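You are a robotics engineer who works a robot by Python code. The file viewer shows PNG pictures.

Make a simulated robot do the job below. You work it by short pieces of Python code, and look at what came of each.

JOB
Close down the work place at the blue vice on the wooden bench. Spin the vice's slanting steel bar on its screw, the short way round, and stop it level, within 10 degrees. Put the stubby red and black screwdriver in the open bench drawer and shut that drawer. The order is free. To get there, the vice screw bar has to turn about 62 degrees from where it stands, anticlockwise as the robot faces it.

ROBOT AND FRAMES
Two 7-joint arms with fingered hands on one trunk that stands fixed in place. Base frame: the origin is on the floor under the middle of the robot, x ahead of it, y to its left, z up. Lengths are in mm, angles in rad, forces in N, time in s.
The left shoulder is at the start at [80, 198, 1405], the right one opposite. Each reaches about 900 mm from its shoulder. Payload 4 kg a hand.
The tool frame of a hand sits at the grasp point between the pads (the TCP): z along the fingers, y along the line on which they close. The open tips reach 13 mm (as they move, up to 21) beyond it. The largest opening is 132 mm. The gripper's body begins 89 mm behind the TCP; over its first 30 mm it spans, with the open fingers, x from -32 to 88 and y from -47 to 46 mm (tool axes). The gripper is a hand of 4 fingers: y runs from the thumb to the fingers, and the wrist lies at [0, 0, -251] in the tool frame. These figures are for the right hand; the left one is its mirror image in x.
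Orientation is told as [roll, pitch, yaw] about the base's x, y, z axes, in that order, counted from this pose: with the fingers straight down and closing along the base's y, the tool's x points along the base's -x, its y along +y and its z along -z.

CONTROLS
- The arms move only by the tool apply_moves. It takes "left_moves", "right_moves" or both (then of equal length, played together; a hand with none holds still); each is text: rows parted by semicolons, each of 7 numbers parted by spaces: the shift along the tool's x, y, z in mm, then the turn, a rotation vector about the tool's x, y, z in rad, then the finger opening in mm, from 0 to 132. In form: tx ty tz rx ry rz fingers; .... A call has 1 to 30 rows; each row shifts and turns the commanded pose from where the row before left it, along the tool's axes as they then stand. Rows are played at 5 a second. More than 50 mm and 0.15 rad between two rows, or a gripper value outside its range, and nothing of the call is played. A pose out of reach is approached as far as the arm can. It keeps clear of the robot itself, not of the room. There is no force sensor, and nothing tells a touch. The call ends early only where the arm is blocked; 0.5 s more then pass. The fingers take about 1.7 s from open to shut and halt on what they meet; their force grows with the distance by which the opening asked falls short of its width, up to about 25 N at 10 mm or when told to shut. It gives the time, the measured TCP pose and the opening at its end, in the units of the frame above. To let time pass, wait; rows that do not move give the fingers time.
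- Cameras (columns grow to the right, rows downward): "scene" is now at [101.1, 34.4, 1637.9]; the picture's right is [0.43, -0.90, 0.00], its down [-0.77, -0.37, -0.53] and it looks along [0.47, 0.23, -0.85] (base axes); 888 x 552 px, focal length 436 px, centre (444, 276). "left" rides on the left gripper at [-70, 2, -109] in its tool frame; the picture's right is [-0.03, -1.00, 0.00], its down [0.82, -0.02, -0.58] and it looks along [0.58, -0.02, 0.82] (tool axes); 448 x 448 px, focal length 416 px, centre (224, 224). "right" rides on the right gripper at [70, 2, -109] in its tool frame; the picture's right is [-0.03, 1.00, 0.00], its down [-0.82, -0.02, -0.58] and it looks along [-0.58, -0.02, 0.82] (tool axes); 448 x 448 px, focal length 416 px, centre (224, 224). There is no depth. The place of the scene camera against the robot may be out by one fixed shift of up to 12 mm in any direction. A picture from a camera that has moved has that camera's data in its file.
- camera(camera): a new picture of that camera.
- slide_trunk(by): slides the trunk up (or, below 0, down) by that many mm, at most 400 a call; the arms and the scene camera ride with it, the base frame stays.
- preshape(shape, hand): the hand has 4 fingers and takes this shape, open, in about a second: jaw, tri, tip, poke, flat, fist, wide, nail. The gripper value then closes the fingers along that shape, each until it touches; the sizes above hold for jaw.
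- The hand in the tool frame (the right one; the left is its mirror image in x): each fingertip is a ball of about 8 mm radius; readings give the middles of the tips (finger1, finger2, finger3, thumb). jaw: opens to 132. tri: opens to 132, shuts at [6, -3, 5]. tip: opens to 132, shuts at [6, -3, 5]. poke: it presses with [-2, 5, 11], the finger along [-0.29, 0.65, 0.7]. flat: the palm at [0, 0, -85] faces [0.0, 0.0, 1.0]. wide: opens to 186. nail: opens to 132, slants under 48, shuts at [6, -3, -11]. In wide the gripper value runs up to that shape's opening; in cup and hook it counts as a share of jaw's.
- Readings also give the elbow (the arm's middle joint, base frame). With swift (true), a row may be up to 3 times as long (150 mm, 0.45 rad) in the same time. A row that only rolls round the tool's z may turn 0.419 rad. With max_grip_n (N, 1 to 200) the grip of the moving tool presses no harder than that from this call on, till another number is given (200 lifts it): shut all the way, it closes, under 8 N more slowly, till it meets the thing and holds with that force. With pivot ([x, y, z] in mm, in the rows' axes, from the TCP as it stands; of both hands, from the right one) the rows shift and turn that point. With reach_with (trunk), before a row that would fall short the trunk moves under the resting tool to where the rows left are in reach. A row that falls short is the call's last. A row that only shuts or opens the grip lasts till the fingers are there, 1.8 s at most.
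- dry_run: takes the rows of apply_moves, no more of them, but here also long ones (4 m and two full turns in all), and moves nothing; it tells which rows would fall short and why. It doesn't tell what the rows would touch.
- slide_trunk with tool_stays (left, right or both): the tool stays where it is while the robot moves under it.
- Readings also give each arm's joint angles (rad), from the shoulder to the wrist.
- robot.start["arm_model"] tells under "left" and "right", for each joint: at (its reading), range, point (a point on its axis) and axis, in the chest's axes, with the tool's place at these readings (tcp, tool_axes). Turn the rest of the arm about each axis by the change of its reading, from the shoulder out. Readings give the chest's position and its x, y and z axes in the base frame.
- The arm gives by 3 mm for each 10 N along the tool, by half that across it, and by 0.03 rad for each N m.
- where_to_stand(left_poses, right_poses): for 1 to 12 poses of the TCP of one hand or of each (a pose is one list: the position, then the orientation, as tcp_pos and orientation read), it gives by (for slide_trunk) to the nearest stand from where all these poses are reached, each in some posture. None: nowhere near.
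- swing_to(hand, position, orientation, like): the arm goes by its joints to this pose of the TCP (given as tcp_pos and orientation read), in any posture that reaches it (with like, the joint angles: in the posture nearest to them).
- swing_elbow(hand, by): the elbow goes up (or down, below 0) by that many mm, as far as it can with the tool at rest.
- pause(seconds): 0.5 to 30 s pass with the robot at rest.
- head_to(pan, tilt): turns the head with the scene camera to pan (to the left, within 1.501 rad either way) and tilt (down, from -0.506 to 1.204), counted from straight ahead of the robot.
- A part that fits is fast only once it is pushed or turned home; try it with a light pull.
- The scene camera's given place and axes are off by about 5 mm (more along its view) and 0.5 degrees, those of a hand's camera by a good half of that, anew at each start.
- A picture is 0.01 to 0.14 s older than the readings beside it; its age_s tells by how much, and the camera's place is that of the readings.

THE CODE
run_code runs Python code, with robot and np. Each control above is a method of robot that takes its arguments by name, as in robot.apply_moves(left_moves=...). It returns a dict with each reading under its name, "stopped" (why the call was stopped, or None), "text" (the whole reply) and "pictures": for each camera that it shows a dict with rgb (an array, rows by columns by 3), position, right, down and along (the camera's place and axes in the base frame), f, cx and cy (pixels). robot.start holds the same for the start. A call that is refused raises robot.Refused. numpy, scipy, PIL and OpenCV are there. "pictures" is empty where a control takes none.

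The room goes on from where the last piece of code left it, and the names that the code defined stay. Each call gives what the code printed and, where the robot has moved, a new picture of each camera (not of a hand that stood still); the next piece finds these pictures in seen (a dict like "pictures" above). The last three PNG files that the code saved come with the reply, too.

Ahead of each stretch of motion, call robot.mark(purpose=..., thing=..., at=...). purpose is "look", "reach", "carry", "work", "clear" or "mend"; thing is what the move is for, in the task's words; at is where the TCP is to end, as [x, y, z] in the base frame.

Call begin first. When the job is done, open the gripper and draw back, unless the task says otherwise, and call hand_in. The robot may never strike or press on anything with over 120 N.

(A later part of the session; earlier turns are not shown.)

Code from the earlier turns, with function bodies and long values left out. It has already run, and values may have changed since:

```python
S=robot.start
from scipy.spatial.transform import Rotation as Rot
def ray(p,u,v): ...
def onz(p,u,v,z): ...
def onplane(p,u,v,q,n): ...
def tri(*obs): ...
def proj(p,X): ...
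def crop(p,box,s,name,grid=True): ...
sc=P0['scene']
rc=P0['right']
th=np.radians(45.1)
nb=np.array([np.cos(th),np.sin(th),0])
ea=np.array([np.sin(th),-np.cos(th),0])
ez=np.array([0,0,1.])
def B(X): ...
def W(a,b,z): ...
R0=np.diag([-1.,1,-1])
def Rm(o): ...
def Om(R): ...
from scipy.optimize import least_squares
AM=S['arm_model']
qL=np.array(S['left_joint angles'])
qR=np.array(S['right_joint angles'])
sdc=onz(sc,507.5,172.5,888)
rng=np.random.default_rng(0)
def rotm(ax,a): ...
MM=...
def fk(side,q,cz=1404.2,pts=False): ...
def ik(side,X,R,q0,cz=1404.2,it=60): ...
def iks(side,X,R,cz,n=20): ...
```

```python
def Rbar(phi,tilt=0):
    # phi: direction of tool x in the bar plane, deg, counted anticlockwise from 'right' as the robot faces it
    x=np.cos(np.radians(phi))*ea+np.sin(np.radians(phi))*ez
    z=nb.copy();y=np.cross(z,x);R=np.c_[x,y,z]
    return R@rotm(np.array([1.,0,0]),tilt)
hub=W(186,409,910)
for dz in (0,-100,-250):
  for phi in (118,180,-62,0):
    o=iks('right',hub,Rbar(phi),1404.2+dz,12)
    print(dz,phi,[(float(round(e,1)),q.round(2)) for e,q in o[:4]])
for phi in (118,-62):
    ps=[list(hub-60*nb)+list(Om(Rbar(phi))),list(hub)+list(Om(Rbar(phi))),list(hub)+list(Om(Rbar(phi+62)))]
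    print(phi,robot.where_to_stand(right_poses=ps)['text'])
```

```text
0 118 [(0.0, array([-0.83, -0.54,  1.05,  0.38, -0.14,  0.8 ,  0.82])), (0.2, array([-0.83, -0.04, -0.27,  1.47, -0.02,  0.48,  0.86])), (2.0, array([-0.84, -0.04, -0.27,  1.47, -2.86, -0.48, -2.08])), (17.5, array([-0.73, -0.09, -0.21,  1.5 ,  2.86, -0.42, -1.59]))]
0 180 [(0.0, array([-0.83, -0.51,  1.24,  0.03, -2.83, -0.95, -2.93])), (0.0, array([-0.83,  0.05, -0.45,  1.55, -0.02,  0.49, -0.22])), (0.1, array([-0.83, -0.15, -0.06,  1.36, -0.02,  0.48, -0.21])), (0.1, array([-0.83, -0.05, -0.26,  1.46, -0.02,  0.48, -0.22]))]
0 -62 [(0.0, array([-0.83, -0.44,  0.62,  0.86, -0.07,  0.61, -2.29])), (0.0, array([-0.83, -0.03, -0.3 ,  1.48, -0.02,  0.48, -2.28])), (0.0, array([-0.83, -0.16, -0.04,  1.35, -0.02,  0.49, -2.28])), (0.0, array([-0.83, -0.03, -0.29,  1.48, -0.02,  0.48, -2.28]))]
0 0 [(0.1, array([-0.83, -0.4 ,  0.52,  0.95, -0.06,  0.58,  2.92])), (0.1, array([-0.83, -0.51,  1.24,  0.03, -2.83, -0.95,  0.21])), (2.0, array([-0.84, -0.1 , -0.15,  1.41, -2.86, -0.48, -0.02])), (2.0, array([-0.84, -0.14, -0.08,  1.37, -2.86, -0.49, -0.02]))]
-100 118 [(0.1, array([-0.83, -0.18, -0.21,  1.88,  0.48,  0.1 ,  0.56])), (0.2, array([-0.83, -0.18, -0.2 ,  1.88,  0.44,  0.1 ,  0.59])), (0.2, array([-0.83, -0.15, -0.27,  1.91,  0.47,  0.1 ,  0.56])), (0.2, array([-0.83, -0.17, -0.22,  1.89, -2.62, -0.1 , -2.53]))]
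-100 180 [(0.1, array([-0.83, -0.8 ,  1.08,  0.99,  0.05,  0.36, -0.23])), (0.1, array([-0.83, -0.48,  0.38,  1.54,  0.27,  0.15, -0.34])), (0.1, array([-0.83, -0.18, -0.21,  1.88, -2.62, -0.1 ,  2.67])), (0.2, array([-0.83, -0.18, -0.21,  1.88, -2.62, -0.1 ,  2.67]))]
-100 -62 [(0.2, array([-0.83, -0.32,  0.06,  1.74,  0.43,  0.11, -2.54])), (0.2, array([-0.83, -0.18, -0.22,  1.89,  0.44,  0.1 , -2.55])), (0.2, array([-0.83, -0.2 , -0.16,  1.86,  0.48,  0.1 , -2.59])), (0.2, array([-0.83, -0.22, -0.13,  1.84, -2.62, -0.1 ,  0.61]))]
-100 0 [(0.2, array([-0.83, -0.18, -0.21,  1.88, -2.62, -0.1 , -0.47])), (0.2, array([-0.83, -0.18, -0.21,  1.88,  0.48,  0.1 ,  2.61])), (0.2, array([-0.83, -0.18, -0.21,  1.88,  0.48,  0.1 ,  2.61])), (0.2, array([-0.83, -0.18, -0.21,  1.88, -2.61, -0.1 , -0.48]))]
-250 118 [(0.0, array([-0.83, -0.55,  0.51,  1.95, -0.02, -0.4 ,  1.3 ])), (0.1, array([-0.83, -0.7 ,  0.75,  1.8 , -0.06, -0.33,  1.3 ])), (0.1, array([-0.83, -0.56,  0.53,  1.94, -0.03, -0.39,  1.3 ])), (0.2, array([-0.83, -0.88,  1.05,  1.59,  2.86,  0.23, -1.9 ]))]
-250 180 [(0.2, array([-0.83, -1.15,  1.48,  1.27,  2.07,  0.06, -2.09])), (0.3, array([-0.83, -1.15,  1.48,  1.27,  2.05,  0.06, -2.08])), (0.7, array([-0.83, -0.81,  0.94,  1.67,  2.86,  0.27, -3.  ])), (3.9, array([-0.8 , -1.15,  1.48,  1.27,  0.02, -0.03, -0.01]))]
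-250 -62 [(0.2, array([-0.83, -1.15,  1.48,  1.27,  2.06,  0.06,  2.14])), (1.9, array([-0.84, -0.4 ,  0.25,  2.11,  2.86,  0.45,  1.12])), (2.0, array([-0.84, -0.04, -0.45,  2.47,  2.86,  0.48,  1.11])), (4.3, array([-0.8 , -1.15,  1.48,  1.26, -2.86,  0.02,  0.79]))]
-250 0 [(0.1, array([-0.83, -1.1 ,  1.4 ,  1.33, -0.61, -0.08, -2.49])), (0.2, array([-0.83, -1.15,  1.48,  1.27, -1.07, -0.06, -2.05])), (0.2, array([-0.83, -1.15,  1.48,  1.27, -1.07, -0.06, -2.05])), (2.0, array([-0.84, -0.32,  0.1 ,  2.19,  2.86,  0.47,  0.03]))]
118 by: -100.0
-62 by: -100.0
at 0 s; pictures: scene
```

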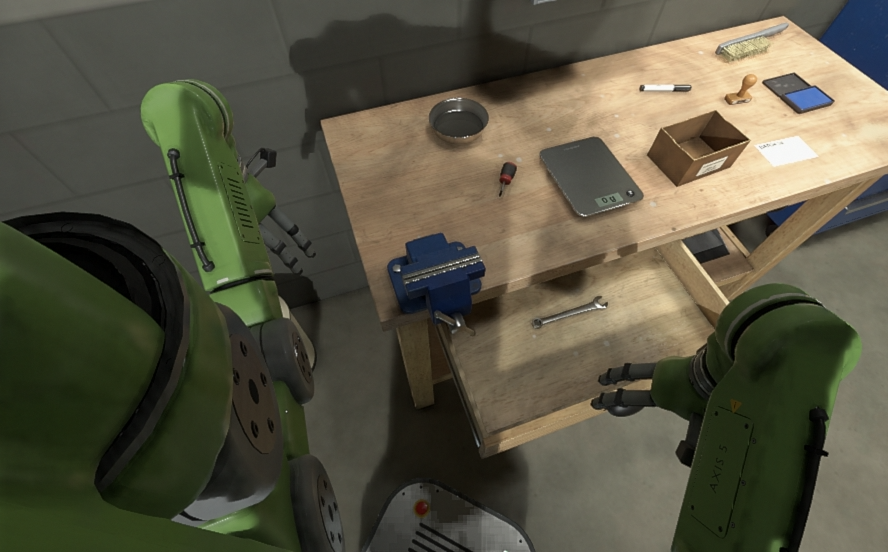

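```python
from scipy.interpolate import CubicSpline, PchipInterpolator
from scipy.spatial.transform import Slerp, RotationSpline
def Rt(yaw,tilt,flip=False):
    # fingers tilted by 'tilt' from straight down toward the heading 'yaw'
    R=rotm(ez,yaw)@rotm(np.array([0,1.,0]),-tilt)@R0
    return R@rotm(ez,np.pi) if flip else R
def rows_from(poses,X,R):
    out=[]
    for X1,R1,g in poses:
        t=R.T@(X1-X);r=Rot.from_matrix(R.T@R1).as_rotvec()
        out.append(np.r_[t,r,g]);X,R=X1,R1
    return np.array(out)
def txt(rows): return '; '.join(' '.join(f'{v:.3f}' if i<3 or i==6 else f'{v:.5f}' for i,v in enumerate(r)) for r in rows)
def ease(n,a=0.2):
    t=np.linspace(0,1,2001);v=np.minimum(1,np.minimum((t+0.02)/a,(1.02-t)/a));s=np.cumsum(v);s=(s-s[0])/(s[-1]-s[0])
    return np.interp(np.arange(1,n+1)/n,t,s)
def path(keys,n,ts=None,a=0.2):
    ts=np.linspace(0,1,len(keys)) if ts is None else np.array(ts,float)
    Xs=np.array([k[0] for k in keys]);gs=np.array([k[2] for k in keys],float);Rs=Rot.from_matrix(np.array([k[1] for k in keys]))
    s=ease(n,a)
    if len(keys)>2: fx=CubicSpline(ts,Xs,bc_type='natural');fr=RotationSpline(ts,Rs)
    else: fx=lambda u:Xs[0]+(Xs[1]-Xs[0])*u;fr=Slerp(ts,Rs)
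    return [(fx(u),fr(min(u,1.0)).as_matrix(),float(np.interp(u,ts,gs))) for u in s]
def lim(rows): return np.linalg.norm(rows[:,:3],axis=1).max().round(1),np.linalg.norm(rows[:,3:6],axis=1).max().round(3)
def pose(r,side): return np.array(r[side+'_tcp_pos'],float),Rm(r[side+'_orientation'])
for dz in (-150,-200,-250,-300):
  for tl in (0.35,0.4,0.45,0.5,0.55,0.6,0.65):
    q,e=ik('left',sdc,Rt(0.14,tl,True),[0,1.0,0.2,0.7,2.7,1.3,1.4],1404.2+dz,200)
    print(dz,tl,round(e,1),q.round(2),fk('left',q,1404.2+dz,True)[2][[2,3,4,5]][:,[0,2]].round().tolist())
XL,RL=pose(S,'left');XR,RR=pose(S,'right')
```

```text
-150 0.35 41.7 [ 0.02  1.49 -0.28  0.19  2.79  1.19  1.39] [[248.0, 1242.0], [417.0, 1216.0], [508.0, 1164.0], [712.0, 1130.0]]
-150 0.4 33.3 [ 0.02  1.48 -0.28  0.19  2.79  1.14  1.41] [[247.0, 1239.0], [417.0, 1212.0], [507.0, 1160.0], [711.0, 1124.0]]
-150 0.45 25.2 [ 0.02  1.46 -0.27  0.2   2.79  1.09  1.43] [[247.0, 1236.0], [416.0, 1207.0], [506.0, 1154.0], [710.0, 1118.0]]
-150 0.5 17.7 [ 0.01  1.43 -0.26  0.23  2.79  1.04  1.45] [[246.0, 1231.0], [415.0, 1199.0], [505.0, 1147.0], [710.0, 1111.0]]
-150 0.55 6.1 [ 0.01  1.27 -0.17  0.41  2.76  1.11  1.43] [[240.0, 1204.0], [406.0, 1159.0], [501.0, 1117.0], [708.0, 1102.0]]
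-150 0.6 0.2 [ 0.01  1.19 -0.07  0.4   2.76  1.07  1.45] [[236.0, 1192.0], [402.0, 1149.0], [498.0, 1108.0], [705.0, 1095.0]]
-150 0.65 0.2 [0.01 1.04 0.02 0.53 2.74 1.11 1.43] [[225.0, 1170.0], [389.0, 1119.0], [487.0, 1084.0], [695.0, 1088.0]]
-200 0.35 34.8 [ 0.02  1.56 -0.28  0.2   2.75  1.29  1.35] [[248.0, 1203.0], [419.0, 1190.0], [513.0, 1145.0], [720.0, 1126.0]]
-200 0.4 26.1 [ 0.02  1.55 -0.27  0.2   2.76  1.24  1.37] [[248.0, 1201.0], [419.0, 1186.0], [513.0, 1141.0], [719.0, 1121.0]]
-200 0.45 17.9 [ 0.02  1.52 -0.26  0.22  2.76  1.2   1.39] [[248.0, 1196.0], [419.0, 1179.0], [513.0, 1134.0], [719.0, 1116.0]]
-200 0.5 5.4 [ 0.01  1.36 -0.18  0.4   2.72  1.27  1.36] [[244.0, 1170.0], [414.0, 1140.0], [512.0, 1105.0], [719.0, 1108.0]]
-200 0.55 0.1 [ 0.01  1.24 -0.03  0.4   2.72  1.26  1.37] [[239.0, 1150.0], [409.0, 1125.0], [508.0, 1094.0], [715.0, 1102.0]]
-200 0.6 0.1 [0.01 1.09 0.08 0.53 2.7  1.29 1.36] [[229.0, 1127.0], [398.0, 1094.0], [499.0, 1070.0], [705.0, 1095.0]]
-200 0.65 0.0 [0.01 0.99 0.13 0.62 2.69 1.29 1.36] [[221.0, 1113.0], [388.0, 1073.0], [490.0, 1054.0], [695.0, 1088.0]]
-250 0.35 31.1 [ 0.02  1.63 -0.28  0.2   2.72  1.39  1.32] [[248.0, 1165.0], [419.0, 1164.0], [517.0, 1127.0], [724.0, 1124.0]]
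-250 0.4 22.2 [ 0.02  1.62 -0.27  0.21  2.72  1.34  1.33] [[248.0, 1162.0], [420.0, 1160.0], [517.0, 1123.0], [724.0, 1119.0]]
-250 0.45 10.5 [ 0.02  1.65 -0.3   0.16  2.75  1.24  1.37] [[248.0, 1168.0], [419.0, 1166.0], [515.0, 1125.0], [722.0, 1113.0]]
-250 0.5 0.6 [ 0.01  1.5  -0.21  0.33  2.71  1.32  1.34] [[248.0, 1143.0], [419.0, 1130.0], [518.0, 1099.0], [725.0, 1108.0]]
-250 0.55 0.1 [0.01 1.21 0.08 0.46 2.66 1.42 1.3 ] [[237.0, 1095.0], [409.0, 1084.0], [511.0, 1066.0], [715.0, 1102.0]]
-250 0.6 0.0 [0.01 1.09 0.15 0.56 2.65 1.44 1.29] [[229.0, 1077.0], [400.0, 1058.0], [503.0, 1047.0], [705.0, 1095.0]]
-250 0.65 0.1 [0.01 1.   0.2  0.65 2.65 1.43 1.3 ] [[222.0, 1065.0], [392.0, 1038.0], [495.0, 1031.0], [695.0, 1088.0]]
-300 0.35 30.7 [ 0.02  1.7  -0.28  0.21  2.69  1.49  1.28] [[247.0, 1126.0], [418.0, 1137.0], [518.0, 1108.0], [725.0, 1122.0]]
-300 0.4 21.4 [ 0.02  1.69 -0.27  0.22  2.69  1.44  1.29] [[247.0, 1124.0], [418.0, 1134.0], [518.0, 1105.0], [725.0, 1118.0]]
-300 0.45 9.8 [ 0.02  1.5  -0.16  0.43  2.63  1.56  1.24] [[248.0, 1092.0], [419.0, 1088.0], [522.0, 1072.0], [726.0, 1113.0]]
-300 0.5 0.1 [ 0.01  1.48 -0.08  0.31  2.66  1.45  1.29] [[247.0, 1090.0], [419.0, 1098.0], [521.0, 1078.0], [726.0, 1109.0]]
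-300 0.55 0.1 [0.01 1.25 0.13 0.46 2.62 1.54 1.25] [[240.0, 1053.0], [412.0, 1056.0], [515.0, 1048.0], [715.0, 1102.0]]
-300 0.6 0.0 [0.01 1.14 0.2  0.56 2.61 1.55 1.24] [[233.0, 1035.0], [405.0, 1031.0], [509.0, 1029.0], [705.0, 1095.0]]
-300 0.65 0.1 [0.01 1.05 0.25 0.64 2.61 1.54 1.25] [[226.0, 1021.0], [397.0, 1011.0], [501.0, 1013.0], [695.0, 1088.0]]
at 0 s; pictures: none, as the robot has not moved
```

```python
qf=W(0,212,0)
for nm,(u,v) in dict(bot1=(57,281),bot2=(328,0),top1=(30,344),h1=(164,186),h2=(226,121)).items(): print(nm,B(onplane(rc,u,v,qf,nb)))
print('bot sc',B(onplane(sc,483,458,qf,nb)))
cz=1404.2-170
q=qR.copy()
for nm,X,R in [('pre',W(400,150,760),Rt(0.6,1.0)),('touch',W(400,200,760),Rt(0.6,1.0)),('mid',W(400,350,760),Rt(0.6,1.0)),('end',W(400,490,760),Rt(0.6,1.0))]:
    q,e=ik('right',X,R,q,cz,200);print(nm,round(e,1),q.round(2),[B(p) for p in fk('right',q,cz,True)[2][[3,5]]])
for tl in (0,0.3,0.5,0.7,-0.3,-0.5):
  qq=q.copy()
  for phi in (-62,-30,0):
    R=Rbar(phi,tl);qq,e=ik('right',hub,R,qq,cz,200);print(tl,phi,'z',B(100*R[:,2]),round(e,1),qq.round(2),[B(p) for p in fk('right',qq,cz,True)[2][[3,5]]])
```

```text
bot1 [828.2 212.  674.4]
bot2 [279.9 212.  667.2]
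top1 [813.5 212.  806.9]
h1 [546.1 212.  726.1]
h2 [437.  212.  718.1]
bot sc [172.6 212.  692.1]
pre 81.7 [-0.24 -0.63 -0.21  2.36  2.86  0.65  1.29] [array([  91.2, -254.6,  960.5]), array([248.5,   3.8, 906.5])]
touch 69.9 [-0.28 -0.5  -0.21  2.31  2.86  0.78  1.25] [array([ 117.5, -224. ,  935.4]), array([266. ,  43.9, 910.3])]
mid 43.9 [-0.39 -0.1  -0.21  2.04  2.86  0.92  1.23] [array([ 183.4, -112.4,  896.1]), array([302.5, 170.5, 910.6])]
end 30.9 [-0.48  0.28 -0.21  1.61  2.86  0.82  1.34] [array([224.3,   5.3, 907.5]), array([318.5, 297.8, 903.8])]
0 -62 z [  0. 100.   0.] 0.1 [-0.83 -0.2  -0.2   2.12  2.82  0.18  1.31] [array([ 198.8, -149.3,  901.2]), array([185.9, 157.7, 910.1])]
0 -30 z [  0. 100.   0.] 0.2 [-0.83 -0.2  -0.2   2.12  2.81  0.18  0.77] [array([ 198.8, -149.2,  901.2]), array([185.7, 157.7, 909.9])]
0 0 z [  0. 100.   0.] 0.2 [-0.83 -0.2  -0.2   2.12  2.81  0.18  0.24] [array([ 198.8, -149.2,  901.2]), array([185.7, 157.7, 909.9])]
0.3 -62 z [26.1 95.5 13.9] 0.2 [-1.08 -0.12 -0.23  1.97  1.21  0.65  2.64] [array([ 208.7, -124.7,  897.5]), array([120.4, 168.9, 875. ])]
0.3 -30 z [14.8 95.5 25.6] 0.1 [-0.97 -0.11 -0.26  1.89  0.68  0.53  2.7 ] [array([ 204.7, -128.7,  897.9]), array([148.6, 168.9, 845.8])]
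0.3 0 z [-0.  95.5 29.6] 0.0 [-0.83 -0.12 -0.26  1.86 -0.01  0.45  2.92] [array([ 198. , -131.7,  898.2]), array([185.9, 168.9, 835.7])]
0.5 -62 z [42.3 87.8 22.5] 0.0 [-1.19 -0.01 -0.25  1.81  0.98  1.03  2.64] [array([199.8, -91.3, 894.8]), array([ 79.5, 188.5, 853.5])]
0.5 -30 z [24.  87.8 41.5] 0.1 [-1.04  0.   -0.3   1.69  0.45  0.92  2.72] [array([199.5, -96.1, 895.2]), array([125.6, 188.5, 805.7])]
0.5 0 z [-0.  87.8 47.9] 0.1 [-0.82 -0.   -0.31  1.64 -0.18  0.86  2.86] [array([196.6, -99.8, 895.4]), array([185.9, 188.4, 789.4])]
0.7 -62 z [56.9 76.5 30.2] 0.0 [-1.26  0.13 -0.27  1.62  0.8   1.38  2.6 ] [array([179.9, -51.1, 896.6]), array([ 43. , 216.8, 834. ])]
0.7 -30 z [32.2 76.5 55.8] 0.1 [-1.08  0.16 -0.33  1.43  0.26  1.32  2.67] [array([186.4, -50.9, 896.9]), array([105. , 216.8, 769.8])]
0.7 0 z [-0.  76.5 64.4] 0.1 [-0.82  0.16 -0.35  1.37 -0.33  1.28  2.75] [array([194.9, -52. , 896.8]), array([185.9, 216.8, 748. ])]
-0.3 -62 z [-26.1  95.5 -13.9] 0.0 [-0.57 -1.13  1.66  0.86  1.76 -0.56  2.69] [array([ 188.2, -117.9, 1035.4]), array([251.5, 168.9, 944.9])]
-0.3 -30 z [-14.8  95.5 -25.6] 6.8 [-0.67 -1.15  1.66  0.97  1.09 -0.38  2.74] [array([ 191.2, -123. , 1036.5]), array([226.5, 175.7, 973.4])]
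-0.3 0 z [ -0.   95.5 -29.6] 13.4 [-0.78 -1.15  1.66  1.    0.28 -0.28  3.  ] [array([ 195.5, -123.3, 1036.5]), array([198.7, 179. , 981.1])]
-0.5 -62 z [-42.3  87.8 -22.5] 82.6 [-0.88 -0.04 -0.32  2.41  2.86  0.93  0.81] [array([ 199.1, -116.9,  896.9]), array([ 172.8,  170.2, 1003.5])]
-0.5 -30 z [-24.   87.8 -41.5] 37.5 [-0.78 -0.04 -0.11  2.34  2.86  1.35  0.03] [array([196. , -77.7, 895.1]), array([ 197.1,  190.8, 1044.8])]
-0.5 0 z [ -0.   87.8 -47.9] 0.0 [-0.82 -0.06 -0.12  2.33  2.75  1.26 -0.32] [array([196.2, -87.2, 895. ]), array([ 186. ,  188.4, 1030.4])]
at 0 s; pictures: none, as the robot has not moved
```

```python
for a_ in (320,390):
 for tl in (0.9,1.1):
  for hd in (0.1,0.25,0.4):
    q=qR.copy();o=[]
    for b_ in (150,200,350,490):
        q,e=ik('right',W(a_,b_,755),Rt(hd,tl),np.r_[q[:4],2.5,1.0,1.3] if b_==150 else q,cz,100);o.append((float(round(e,1)),q[4:6].round(2).tolist()))
    print(a_,tl,hd,o)
r=robot.dry_run(left_moves=txt(rows_from(path([(XL,RL,132),(np.array([620,400,1110.]),Rt(-1.5,0.0),100),(sdc+[-10,0,240],Rt(0.14,0.65,True),70)],28),XL,RL)))
print(r)
```

```text
320 0.9 0.1 [(0.0, [2.12, 0.94]), (0.0, [2.16, 1.03]), (0.0, [2.19, 1.16]), (0.1, [2.18, 1.11])]
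320 0.9 0.25 [(0.2, [2.7, 0.59]), (0.0, [2.51, 0.77]), (0.0, [2.41, 1.01]), (0.0, [2.38, 1.0])]
320 0.9 0.4 [(16.5, [2.86, 0.64]), (6.9, [2.86, 0.76]), (0.1, [2.68, 0.99]), (0.0, [2.61, 0.98])]
320 1.1 0.1 [(0.0, [1.66, 1.08]), (0.0, [1.77, 0.99]), (0.0, [1.93, 0.99]), (0.1, [1.93, 0.95])]
320 1.1 0.25 [(0.2, [2.06, 0.37]), (0.1, [2.07, 0.57]), (0.1, [2.18, 0.77]), (0.1, [2.16, 0.78])]
320 1.1 0.4 [(15.8, [2.86, 0.11]), (5.8, [2.86, 0.17]), (0.0, [2.54, 0.49]), (0.1, [2.43, 0.55])]
390 0.9 0.1 [(4.3, [2.86, 0.75]), (0.0, [2.68, 0.86]), (0.1, [2.41, 1.1]), (0.0, [2.34, 1.07])]
390 0.9 0.25 [(25.1, [2.86, 0.77]), (12.2, [2.86, 0.85]), (0.0, [2.67, 1.0]), (0.0, [2.55, 0.98])]
390 0.9 0.4 [(45.7, [2.86, 0.82]), (33.2, [2.86, 0.91]), (6.5, [2.86, 1.0]), (0.0, [2.8, 0.93])]
390 1.1 0.1 [(2.8, [2.86, 0.17]), (0.1, [2.36, 0.4]), (0.1, [2.16, 0.73]), (0.1, [2.07, 0.77])]
390 1.1 0.25 [(25.8, [2.86, 0.15]), (12.5, [2.86, 0.18]), (0.0, [2.51, 0.47]), (0.1, [2.32, 0.55])]
390 1.1 0.4 [(48.8, [2.86, 0.14]), (36.2, [2.86, 0.16]), (6.3, [2.86, 0.01]), (0.1, [2.65, 0.23])]
{'stopped': None, 'text': 'every row is in reach\nleft fingertips at the last pose, as now bent (base frame): [[834.0, 148.0, 1115.0], [862.0, 152.0, 1137.0], [841.0, 298.0, 1137.0], [813.0, 294.0, 1115.0]]', 'every row is in reach': '', 'left fingertips at the last pose, as now bent (base frame)': [[834.0, 148.0, 1115.0], [862.0, 152.0, 1137.0], [841.0, 298.0, 1137.0], [813.0, 294.0, 1115.0]], 'pictures': {}}
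at 0 s; pictures: scene
```

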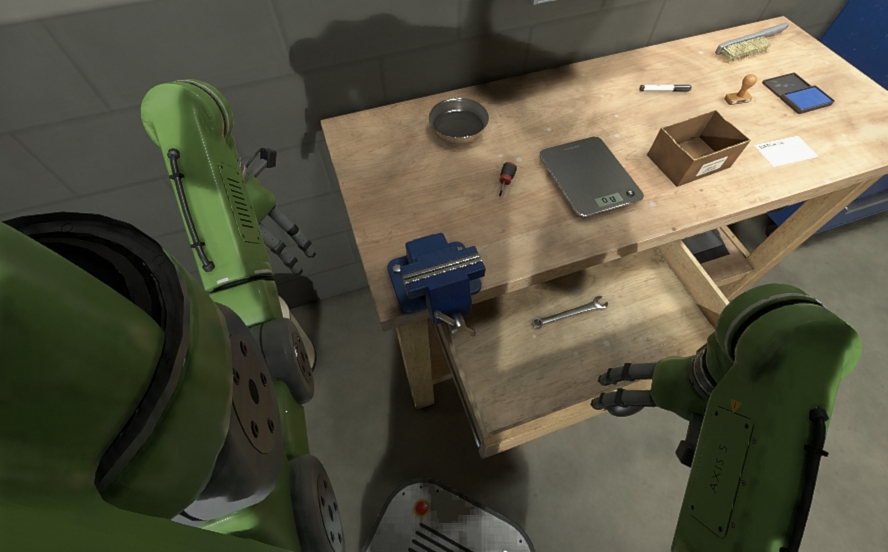

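```python
k1=path([(XL,RL,132),(np.array([620,400,1110.]),Rt(-1.5,0.0),100),(sdc+[-10,0,240],Rt(0.14,0.65,True),70)],20)
for up in (130,150,170,200):
  for tl in (0.6,0.65,0.7):
    U=np.array([0,0,up]);Rg=Rt(0.14,tl,True)
    ks=k1[:-1]+[(sdc+[-10,0,70]+U,Rg,70),(sdc+[5,0,0]+U,Rg,70),(sdc+[0,0,90]+U,Rg,30),(W(470,450,980)+U,Rt(-0.25,tl,True),30),(W(470,330,900)+U,Rt(-0.45,tl,True),30),(W(470,330,733)+U,Rt(-0.45,tl,True),30)]
    r=robot.dry_run(left_moves=txt(rows_from(ks,XL,RL)));print(up,tl,r['text'].split('\nleft fing')[0])
for flip in (True,):
  for tl in (1.0,1.2):
    q=np.array([-0.5,-0.5,0.3,1.8,1.0,-1.0,1.5])
    for b_ in (150,200,350,490):
        q,e=ik('right',W(390,b_,750),Rt(th,tl,flip),q,cz,100);print(tl,b_,round(e,1),q.round(2),[B(p) for p in fk('right',q,cz,True)[2][[3,5]]])
        if b_==150:qpre=q.copy()
    for s in np.linspace(0,1,6):
        x,r_,P,A=fk('right',qR+(qpre-qR)*s,1404.2,True);print('   ',B(x),B(r_[:,2]*100))
```

```text
130 0.6 left hand would fall short: row 21 (row 21: the arm is stretched; short by 10.0 mm and 0.0 rad; another posture of the arm reaches the last pose; with reach_with the robot looks for a place from which the rows are in reach)
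130 0.65 every row is in reach
130 0.7 every row is in reach
150 0.6 every row is in reach
150 0.65 every row is in reach
150 0.7 every row is in reach
170 0.6 every row is in reach
170 0.65 every row is in reach
170 0.7 every row is in reach
200 0.6 every row is in reach
200 0.65 every row is in reach
200 0.7 every row is in reach
1.0 150 0.0 [ 0.68 -0.57  0.25  1.89  1.55 -1.78  0.61] [array([ 86.7, -94.4, 922.4]), array([390. , -61.5, 885.8])]
1.0 200 0.1 [ 0.43 -0.53  0.24  1.87  1.41 -1.53  0.65] [array([ 103. , -116.6,  918.2]), array([390. , -11.5, 885.8])]
1.0 350 0.0 [-0.07 -0.27  0.24  1.65  1.06 -1.09  0.9 ] [array([187.6, -92.1, 903.5]), array([390. , 138.5, 885.7])]
1.0 490 0.0 [-0.29  0.11  0.19  1.27  0.86 -0.87  1.03] [array([245.4,   9.3, 918.4]), array([390. , 278.5, 885.8])]
    [ 362.2  137.7 1056.3] [  -0.1    0.1 -100. ]
    [ 555.8   29.1 1070.8] [ 65.5 -29.4 -69.6]
    [ 654.9   20.  1161. ] [ 98.  -16.7 -11.1]
    [ 644.1  107.5 1184.5] [91.6 35.4 18.6]
    [ 544.5  186.1 1080.6] [54.7 83.6 -5. ]
    [390. 150. 920.] [ -0.   84.1 -54. ]
1.2 150 0.0 [ 0.79 -0.5   0.16  1.78  1.79 -1.86  0.46] [array([ 92.2, -81.6, 916.9]), array([390. , -84.2, 841. ])]
1.2 200 0.1 [ 0.54 -0.48  0.15  1.78  1.67 -1.55  0.42] [array([ 100.5, -106.3,  914.8]), array([390. , -34.2, 841.1])]
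1.2 350 0.0 [-0.01 -0.25  0.15  1.6   1.38 -0.94  0.51] [array([179.2, -99.7, 900.9]), array([390. , 115.8, 841. ])]
1.2 490 0.0 [-0.27  0.11  0.11  1.24  1.21 -0.66  0.56] [array([241.2,  -3.7, 911.5]), array([390. , 255.8, 841.1])]
    [ 362.2  137.7 1056.3] [  -0.1    0.1 -100. ]
    [ 555.4   28.5 1053.9] [ 62.7 -28.6 -72.4]
    [ 662.1   13.  1120.7] [ 96.7 -16.4 -19.3]
    [ 659.8   87.1 1136.3] [93.8 32.9 11. ]
    [ 557.8  162.4 1052.7] [57.3 81.9 -1.2]
    [390. 150. 920.] [  0.   93.2 -36.2]
at 0 s; pictures: scene
```

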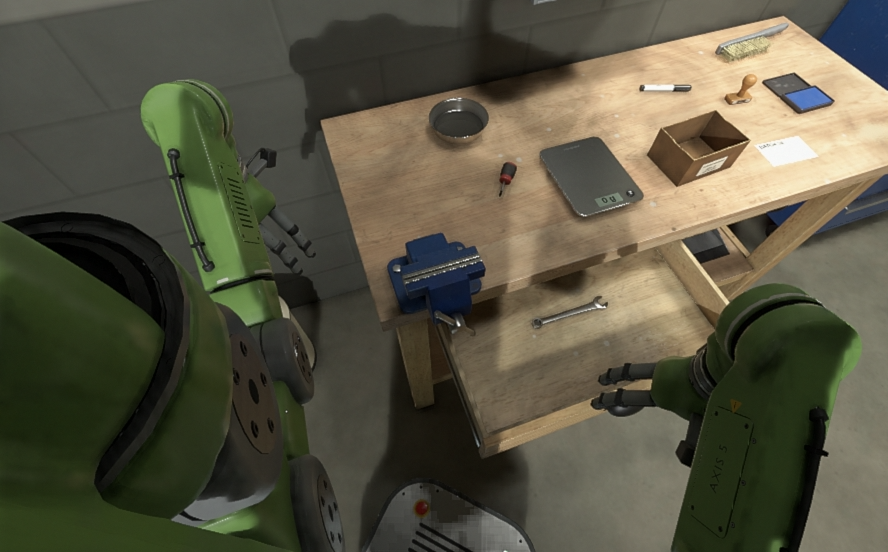

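```python
def Rbar2(phi,down=0.12,out=0.05):
    z=rotm(ez,-out)@(nb*np.cos(down)-ez*np.sin(down))
    x=np.cos(np.radians(phi))*ea+np.sin(np.radians(phi))*ez
    y=np.cross(z,x);y/=np.linalg.norm(y);x=np.cross(y,z);return np.c_[x,y,z]
for up in (150,180):
  U=np.array([0,0,up])
  for a_,tl,h0,h1 in ((310,1.1,0.22,0.5),(330,1.1,0.15,0.45),(330,1.0,0.15,0.45),(330,1.2,0.15,0.45)):
    ks=[(W(a_,155,755)+U,Rt(h0,tl),0),(W(a_,200,755)+U,Rt(h0+0.05,tl),0),(W(a_,495,755)+U,Rt(h1,tl),0),(W(a_-10,400,790)+U,Rt(h1,tl),0),
        (hub-75*nb+U,Rbar2(-62),60),(hub+U,Rbar2(-62),60),(hub+U,Rbar2(0),60),(hub-80*nb+U,Rbar2(0),60)]
    r=robot.dry_run(right_moves=txt(rows_from(ks,XR,RR)));print(up,a_,tl,h0,r['text'].split('\nright fing')[0])
```

```text
150 310 1.1 0.22 every row is in reach
150 330 1.1 0.15 every row is in reach
150 330 1.0 0.15 every row is in reach
150 330 1.2 0.15 right hand would fall short: row 1 (row 1: joint 7 at its end (1 is at the shoulder); short by 5.0 mm and 0.035 rad; another posture of the arm reaches the last pose; with reach_with the robot looks for a place from which the rows are in reach)
180 310 1.1 0.22 every row is in reach
180 330 1.1 0.15 every row is in reach
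180 330 1.0 0.15 every row is in reach
180 330 1.2 0.15 every row is in reach
at 0 s; pictures: scene
```

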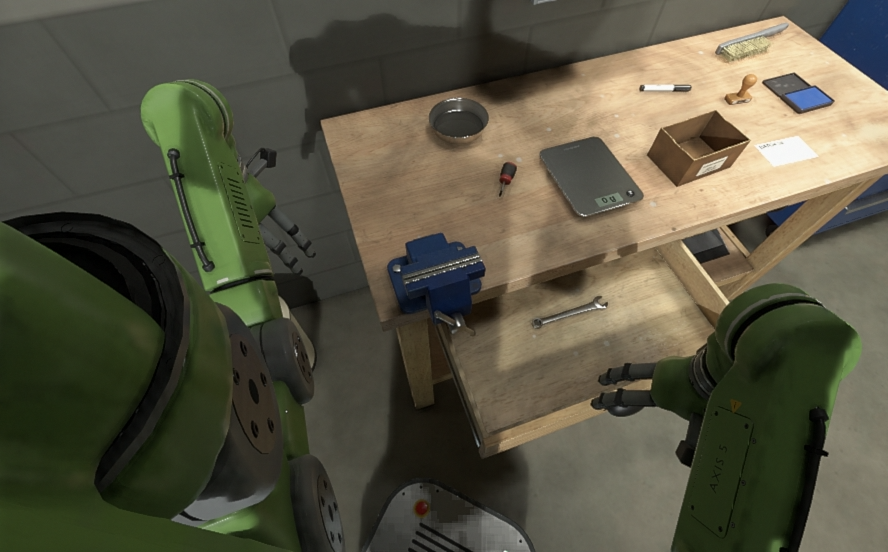

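```python
U=np.array([0,0,150.])
Rg=Rt(0.14,0.65,True)
hovL=sdc+[-15,0,70]
kL=path([(XL,RL,132),(np.array([615,385,1105.]),Rt(-1.55,0.0)@rotm(np.array([0,1.,0]),0.2),100),(hovL+U,Rg,72)],28,a=0.15)
preR=W(320,160,750);Rp0=Rt(0.18,1.05)
kR=path([(XR,RR,132),(preR+U,Rp0,0)],28,a=0.3)
rl=rows_from(kL,XL,RL);rr=rows_from(kR,XR,RR);print(lim(rl),lim(rr))
print([ (k[0].round(),k[1][:,2].round(2)) for k in kL[::4]])
d=robot.dry_run(left_moves=txt(rl),right_moves=txt(rr));print(d['text'])
if d['text'].startswith('every row') and lim(rl)[1]<=0.15:
    robot.mark(purpose='reach',thing='stubby red and black screwdriver',at=hovL.round().tolist())
    r=robot.apply_moves(left_moves=txt(rl),right_moves=txt(rr));print(r['text']);P1=r['pictures']
```

```text
(np.float64(23.4), np.float64(0.128)) (np.float64(7.9), np.float64(0.051))
[(array([ 360.,  484., 1056.]), array([-0.01,  0.  , -1.  ])), (array([ 429.,  462., 1072.]), array([-0.04,  0.04, -1.  ])), (array([ 515.,  431., 1089.]), array([-0.07,  0.09, -0.99])), (array([ 596.,  395., 1103.]), array([-0.03,  0.18, -0.98])), (array([ 671.,  351., 1109.]), array([ 0.12,  0.25, -0.96])), (array([ 741.,  300., 1111.]), array([ 0.35,  0.25, -0.9 ])), (array([ 807.,  245., 1109.]), array([ 0.55,  0.15, -0.82]))]
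every row is in reach
left fingertips at the last pose, as now bent (base frame): [[828.0, 147.0, 1095.0], [857.0, 151.0, 1117.0], [836.0, 298.0, 1117.0], [808.0, 294.0, 1095.0]]
right fingertips at the last pose, as now bent (base frame): [[321.0, -40.0, 882.0], [338.0, -37.0, 913.0], [365.0, -182.0, 913.0], [347.0, -186.0, 882.0]]
time_s: 6.8
left_tcp_pos: [829.0, 222.0, 1110.0]
left_orientation: [0.001, 0.654, -3.003]
left_gripper_width: 71.2
left_shape: jaw
left_fingertips: [[-18.9, 42.9, 4.9], [17.9, 43.2, 4.2], [18.0, -43.9, 4.7], [-18.3, -43.1, 5.1]]
left_joint angles: [0.007, 0.771, 0.59, 0.419, 2.681, 1.333, 1.337]
left_elbow: [369.3, 199.8, 1282.7]
right_tcp_pos: [337.5, -111.1, 900.2]
right_orientation: [-0.003, -1.048, 0.184]
right_gripper_width: 0.0
right_shape: jaw
right_fingertips: [[17.8, 5.2, 3.7], [-17.9, 5.0, 4.4], [-18.3, -5.1, 3.7], [17.3, -5.6, 4.5]]
right_joint angles: [-0.841, -0.796, -0.035, 2.117, 1.868, 0.756, 2.721]
right_elbow: [-67.1, -362.7, 1145.0]
left joints allow a turn about the tool's z of: [4.363, -1.571]
right joints allow a turn about the tool's z of: [0.175, -5.934]
trunk travel left (down, up): [-814.0, 26.0]
chest position: [2.1, -0.2, 1402.0]
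chest axes: [[1.0, 0.0, -0.0018], [0.0, 1.0, 0.0003], [0.0018, -0.0003, 1.0]]
head pan, tilt: [0.447, 1.016]
at 7 s; pictures: scene, right, left
```

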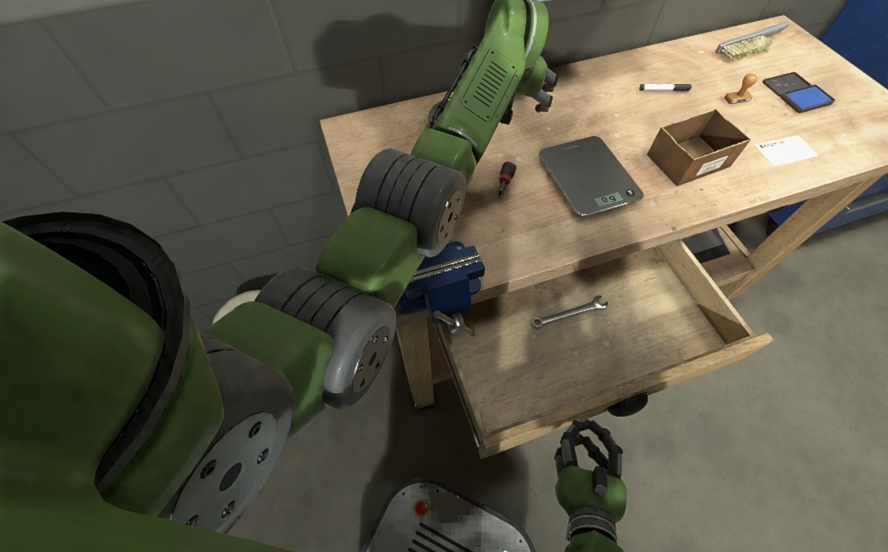

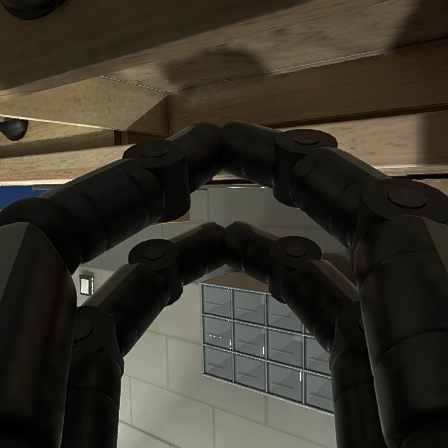

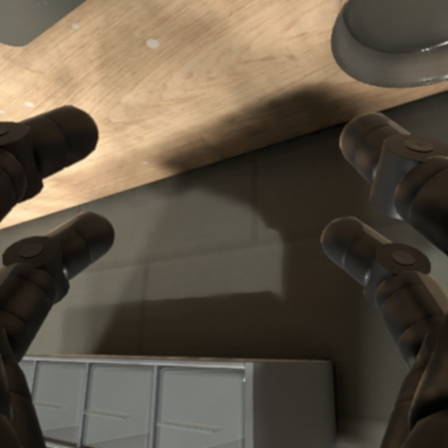

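```python
def tips(r,side):
    X,R=pose(r,side);return [X+R@np.array(t) for t in r[side+'_fingertips']]
def overlay(p,box,s,name,pts,col=(255,0,0)):
    from PIL import ImageDraw
    im=crop(p,box,s,name);d=ImageDraw.Draw(im)
    for X in pts:
        u,v=proj(p,X);u=(u-box[0])*s;v=(v-box[1])*s;d.ellipse([u-3,v-3,u+3,v+3],outline=col,fill=col)
    im.save(name)
s1=P1['scene']
overlay(s1,(480,40,580,200),7,'a.png',tips(r,'left'))
overlay(s1,(540,310,790,480),5,'b.png',tips(r,'right'))
print(B(tri((s1,772.5,338),(rc,30,344))[0]),tri((s1,772.5,338),(rc,30,344)))
print('spot bench',tri((sc,548.7,129.5),(P1['left'],152.5,43.5)))
```

```text
Traceback (most recent call last):
  File "code15", line 10, in <module>
    s1=P1['scene']
       ~~^^^^^^^^^
KeyError: 'scene'
at 7 s; pictures: none, as the robot has not moved
```

```python
P1=dict(seen);s1=P1['scene']
overlay(s1,(480,40,580,200),7,'a.png',tips(r,'left'))
overlay(s1,(540,310,790,480),5,'b.png',tips(r,'right'))
print(B(tri((s1,772.5,338),(rc,30,344))[0]),tri((s1,772.5,338),(rc,30,344)))
print('spot bench',tri((sc,548.7,129.5),(P1['left'],152.5,43.5)))
```

```text
[798.4 209.9 816.9] (array([ 713.7, -414.9,  816.9]), [1.6, 1.6])
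spot bench (array([1022. ,  182.8,  894.3]), [2.1, 2.1])
at 7 s; pictures: a.png, b.png
```

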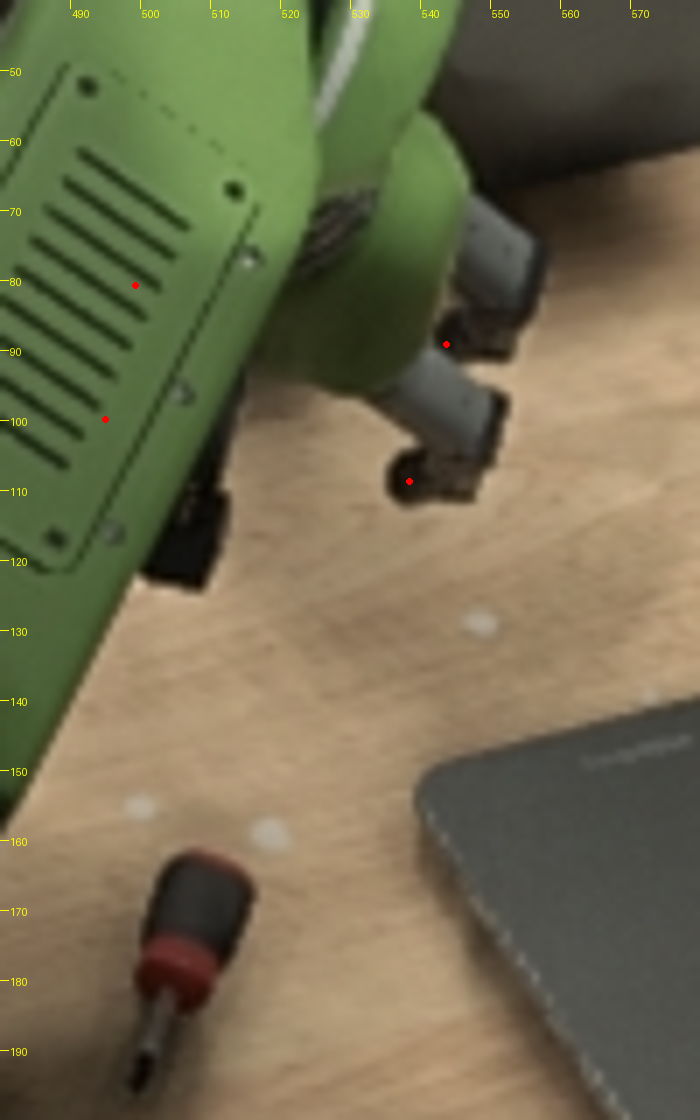

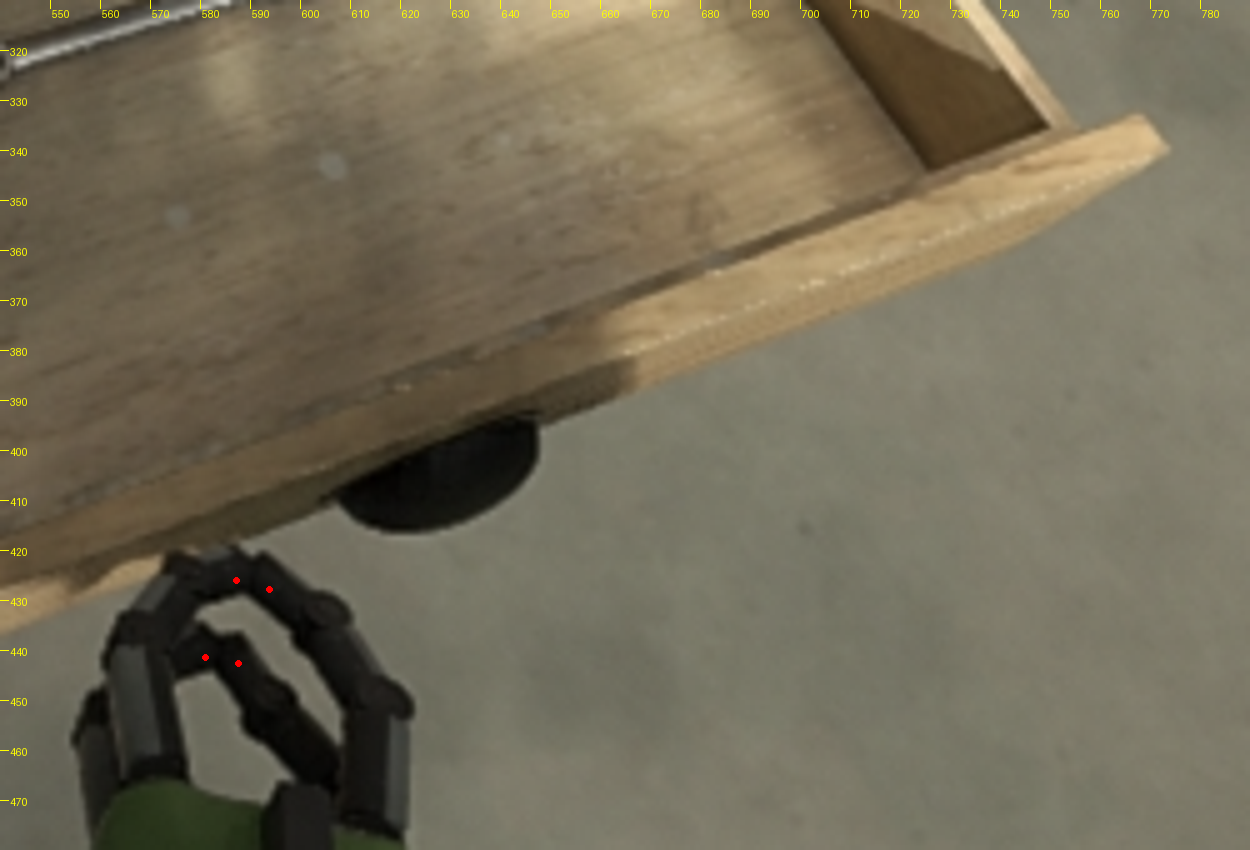

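```python
robot.mark(purpose='reach',thing='stubby red and black screwdriver',at=hovL.round().tolist())
r=robot.slide_trunk(by=-150);print(r['text'])
```

```text
time_s: 9.2
left_tcp_pos: [826.7, 222.5, 961.2]
left_orientation: [0.001, 0.654, -3.003]
left_gripper_width: 71.2
left_shape: jaw
left_fingertips: [[-18.9, 42.9, 4.9], [17.9, 43.2, 4.2], [18.0, -43.9, 4.7], [-18.3, -43.1, 5.1]]
left_joint angles: [0.009, 0.77, 0.595, 0.408, 2.684, 1.325, 1.339]
left_elbow: [367.2, 200.8, 1135.1]
right_tcp_pos: [337.8, -111.7, 749.2]
right_orientation: [-0.003, -1.048, 0.184]
right_gripper_width: 0.0
right_shape: jaw
right_fingertips: [[17.8, 5.2, 3.7], [-17.9, 5.0, 4.4], [-18.3, -5.1, 3.7], [17.3, -5.6, 4.5]]
right_joint angles: [-0.838, -0.789, -0.044, 2.11, 1.862, 0.749, 2.73]
right_elbow: [-65.9, -359.9, 1000.9]
trunk travel left (down, up): [-664.0, 176.0]
chest position: [2.2, -1.0, 1256.2]
chest axes: [[1.0, 0.0, -0.0018], [0.0, 1.0, 0.0003], [0.0018, -0.0003, 1.0]]
head pan, tilt: [0.447, 1.016]
at 9 s; pictures: scene, right, left
```

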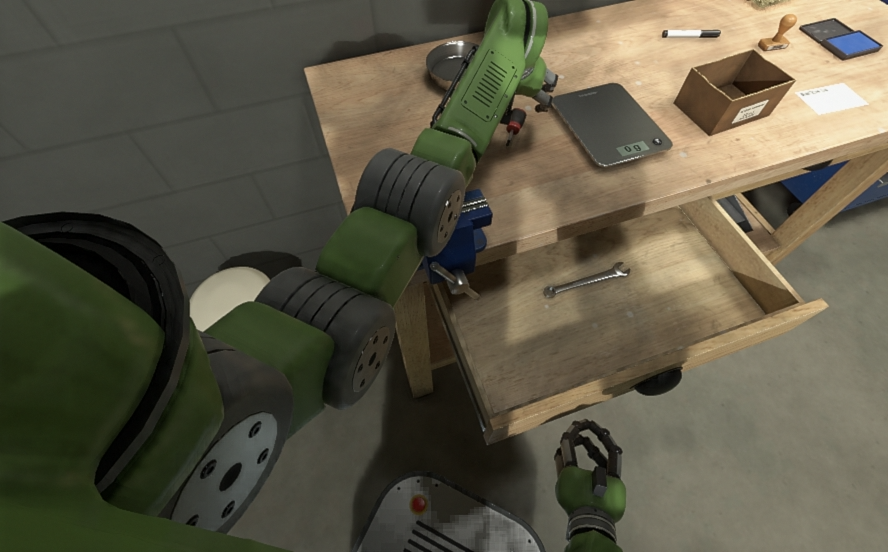

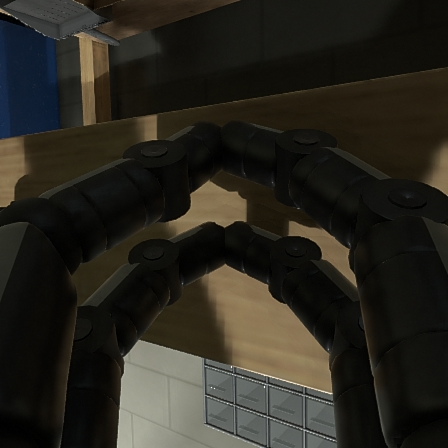

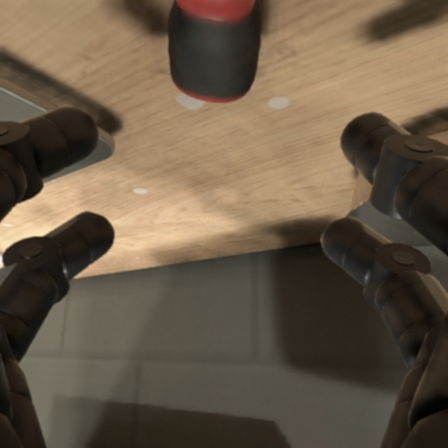

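```python
P2=dict(seen);s2=P2['scene'];l2=P2['left'];l1=P1['left']
print('far spot l1-l2',tri((l1,152.5,43.5),(l2,140.5,191)))
print('far spot all',tri((sc,548.7,129.5),(l1,152.5,43.5),(l2,140.5,191)))
print('spotA',tri((sc,500.5,155.7),(l2,279,102.5)))
print('spotB',tri((sc,519,159.7),(l2,190,101)))
print('scene-scene corner',tri((sc,321,120),(s2,305,68)),'ring',tri((sc,537,323.5),(s2,549.5,291.5)))
crop(l2,(140,0,300,130),6,'a.png')
crop(s2,(490,90,560,160),12,'b.png')
crop(s2,(410,230,510,320),10,'c.png')
```

```text
far spot l1-l2 (array([1037.8,  183.3,  878.3]), [1.3, 1.3])
far spot all (array([1040.5,  184. ,  878.4]), [3.3, 2.8, 1.1])
spotA (array([920.1, 269. , 860.3]), [0.7, 0.7])
spotB (array([915.4, 217.1, 870. ]), [1.9, 1.9])
scene-scene corner (array([826. , 744.6, 872.7]), [0.6, 0.6]) ring (array([589.7,  29.7, 720.8]), [0.4, 0.4])
at 9 s; pictures: a.png, b.png, c.png
```

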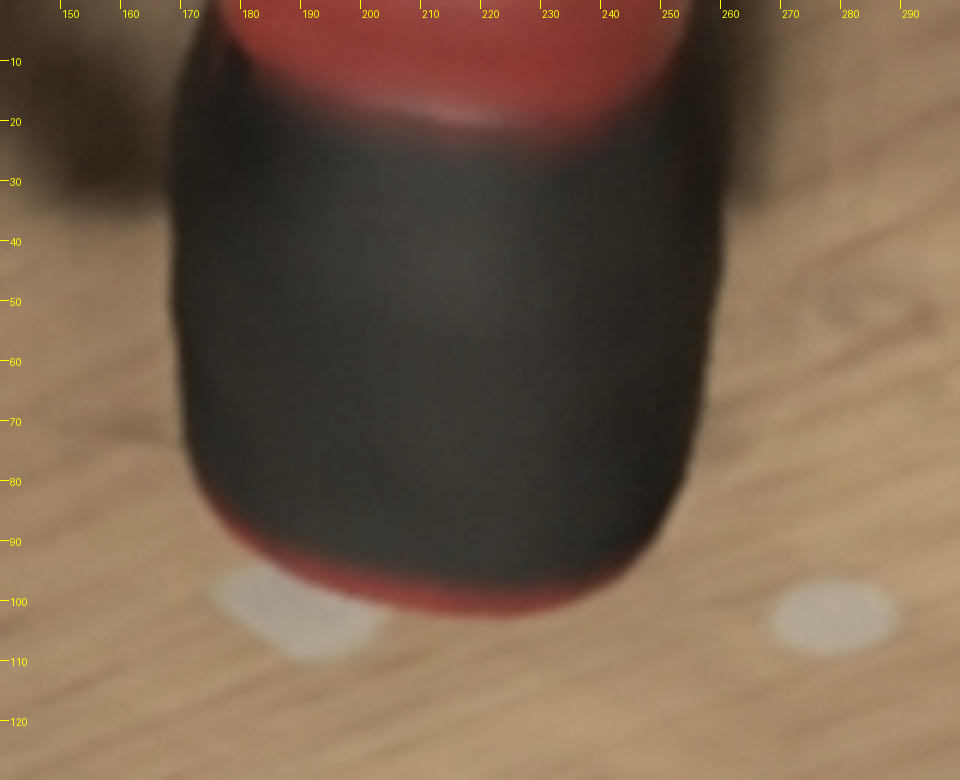

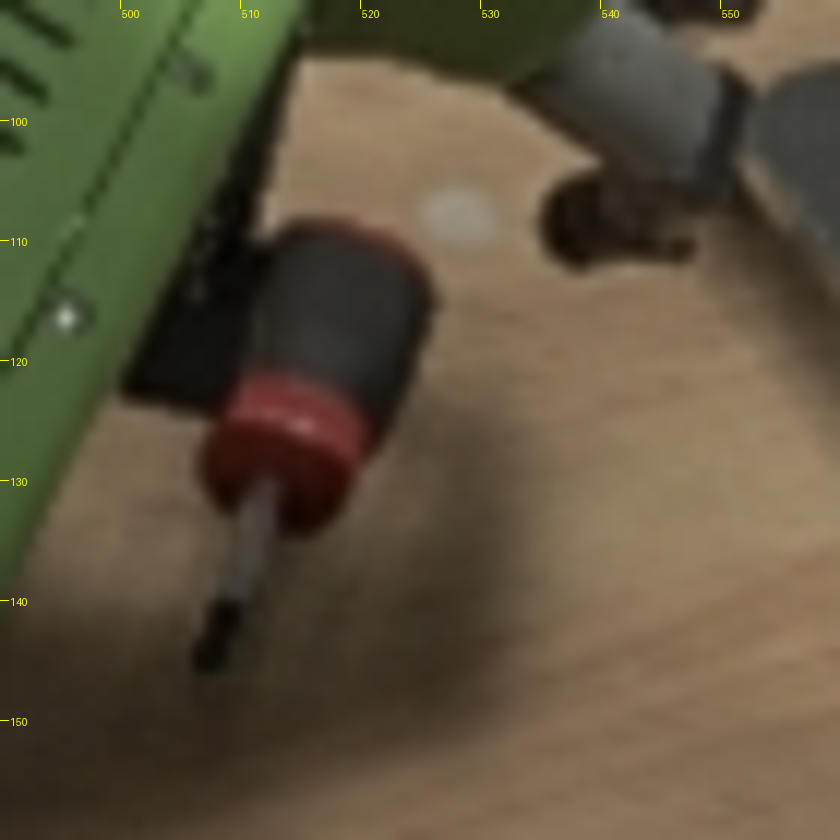

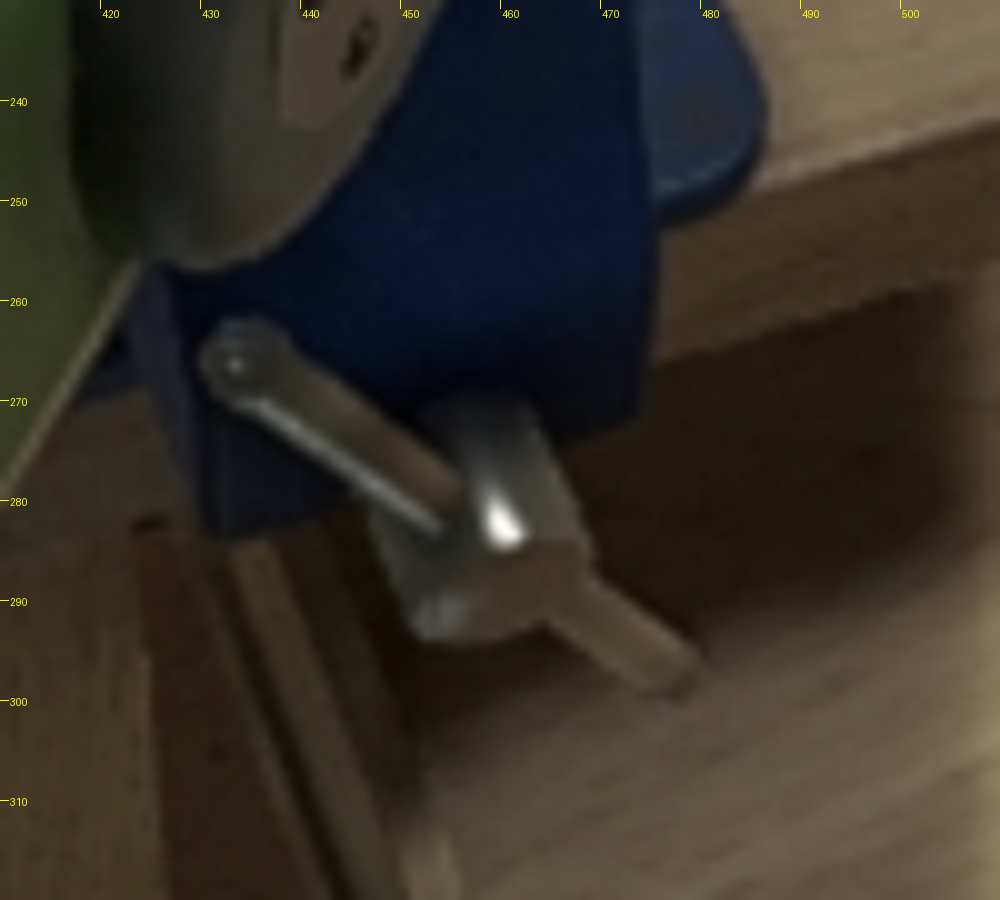

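```python
import cv2
from PIL import ImageDraw
def balls(p,pts,rad,box,s,name):
    im=crop(p,box,s,name);d=ImageDraw.Draw(im)
    for X in pts:
        w=np.array(X)-p['position'];L=np.linalg.norm(w);w/=L;u_=np.cross(w,[0.3,0.2,1]);u_/=np.linalg.norm(u_);v_=np.cross(w,u_)
        c=np.array(X)-w*rad**2/L;rr_=rad*np.sqrt(1-(rad/L)**2)
        for t in np.linspace(0,2*np.pi,40):
            u,v=proj(p,c+rr_*(np.cos(t)*u_+np.sin(t)*v_));u=(u-box[0])*s;v=(v-box[1])*s;d.ellipse([u-1,v-1,u+1,v+1],fill=(0,255,0))
    im.save(name)
balls(l2,tips(r,'left'),8,(0,60,448,310),3,'a.png')
def ortho(p,xs,ys,z):
    Xg,Yg=np.meshgrid(xs,ys);D=np.stack([Xg,Yg,np.full_like(Xg,z)],-1)-p['position'];zz=D@p['along']
    u=p['cx']+p['f']*(D@p['right'])/zz-0.5;v=p['cy']+p['f']*(D@p['down'])/zz-0.5
    return cv2.remap(p['rgb'],u.astype('f4'),v.astype('f4'),cv2.INTER_LINEAR),(u>1)&(v>1)&(u<p['rgb'].shape[1]-2)&(v<p['rgb'].shape[0]-2)
xs=np.arange(980,1300,1.);ys=np.arange(100,340,1.)
for z in range(866,890,2):
    a,ma=ortho(l1,xs,ys,z);b,mb=ortho(l2,xs,ys,z)
    f=lambda i:(lambda g:cv2.GaussianBlur(g,(0,0),1.5)-cv2.GaussianBlur(g,(0,0),8))(i.astype('f4').mean(2))
    m=cv2.erode((ma&mb&(a.mean(2)>90)&(b.mean(2)>90)).astype('u1'),np.ones((15,15)))>0
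    print(z,m.sum(),np.corrcoef(f(a)[m],f(b)[m])[0,1].round(3))
for z in (889,892,895,898):
    print(z,[onz(l2,u,v,z).round(1) for u,v in((214.5,20),(213.5,50),(213,70))],onz(s2,516.5,119,z).round(1),onz(sc,507.5,172.5,z).round(1))
```

```text
866 45190 0.014
868 44807 -0.003
870 44426 -0.025
872 43998 -0.013
874 43535 0.071
876 43070 0.255
878 42604 0.465
880 42046 0.52
882 41418 0.361
884 40722 0.164
886 39997 0.058
888 39310 0.042
889 [array([831.6, 218.7, 889. ]), array([847.4, 220.5, 889. ]), array([859.8, 221.9, 889. ])] [849.3 224.2 889. ] [844.7 223.8 889. ]
892 [array([828.5, 218.3, 892. ]), array([843.8, 220.1, 892. ]), array([855.9, 221.5, 892. ])] [845.6 223.2 892. ] [841.7 223.1 892. ]
895 [array([825.3, 218. , 895. ]), array([840.3, 219.6, 895. ]), array([852., 221., 895.])] [841.9 222.3 895. ] [838.8 222.3 895. ]
898 [array([822.1, 217.6, 898. ]), array([836.7, 219.2, 898. ]), array([848.1, 220.6, 898. ])] [838.1 221.3 898. ] [835.8 221.6 898. ]
at 9 s; pictures: a.png
```

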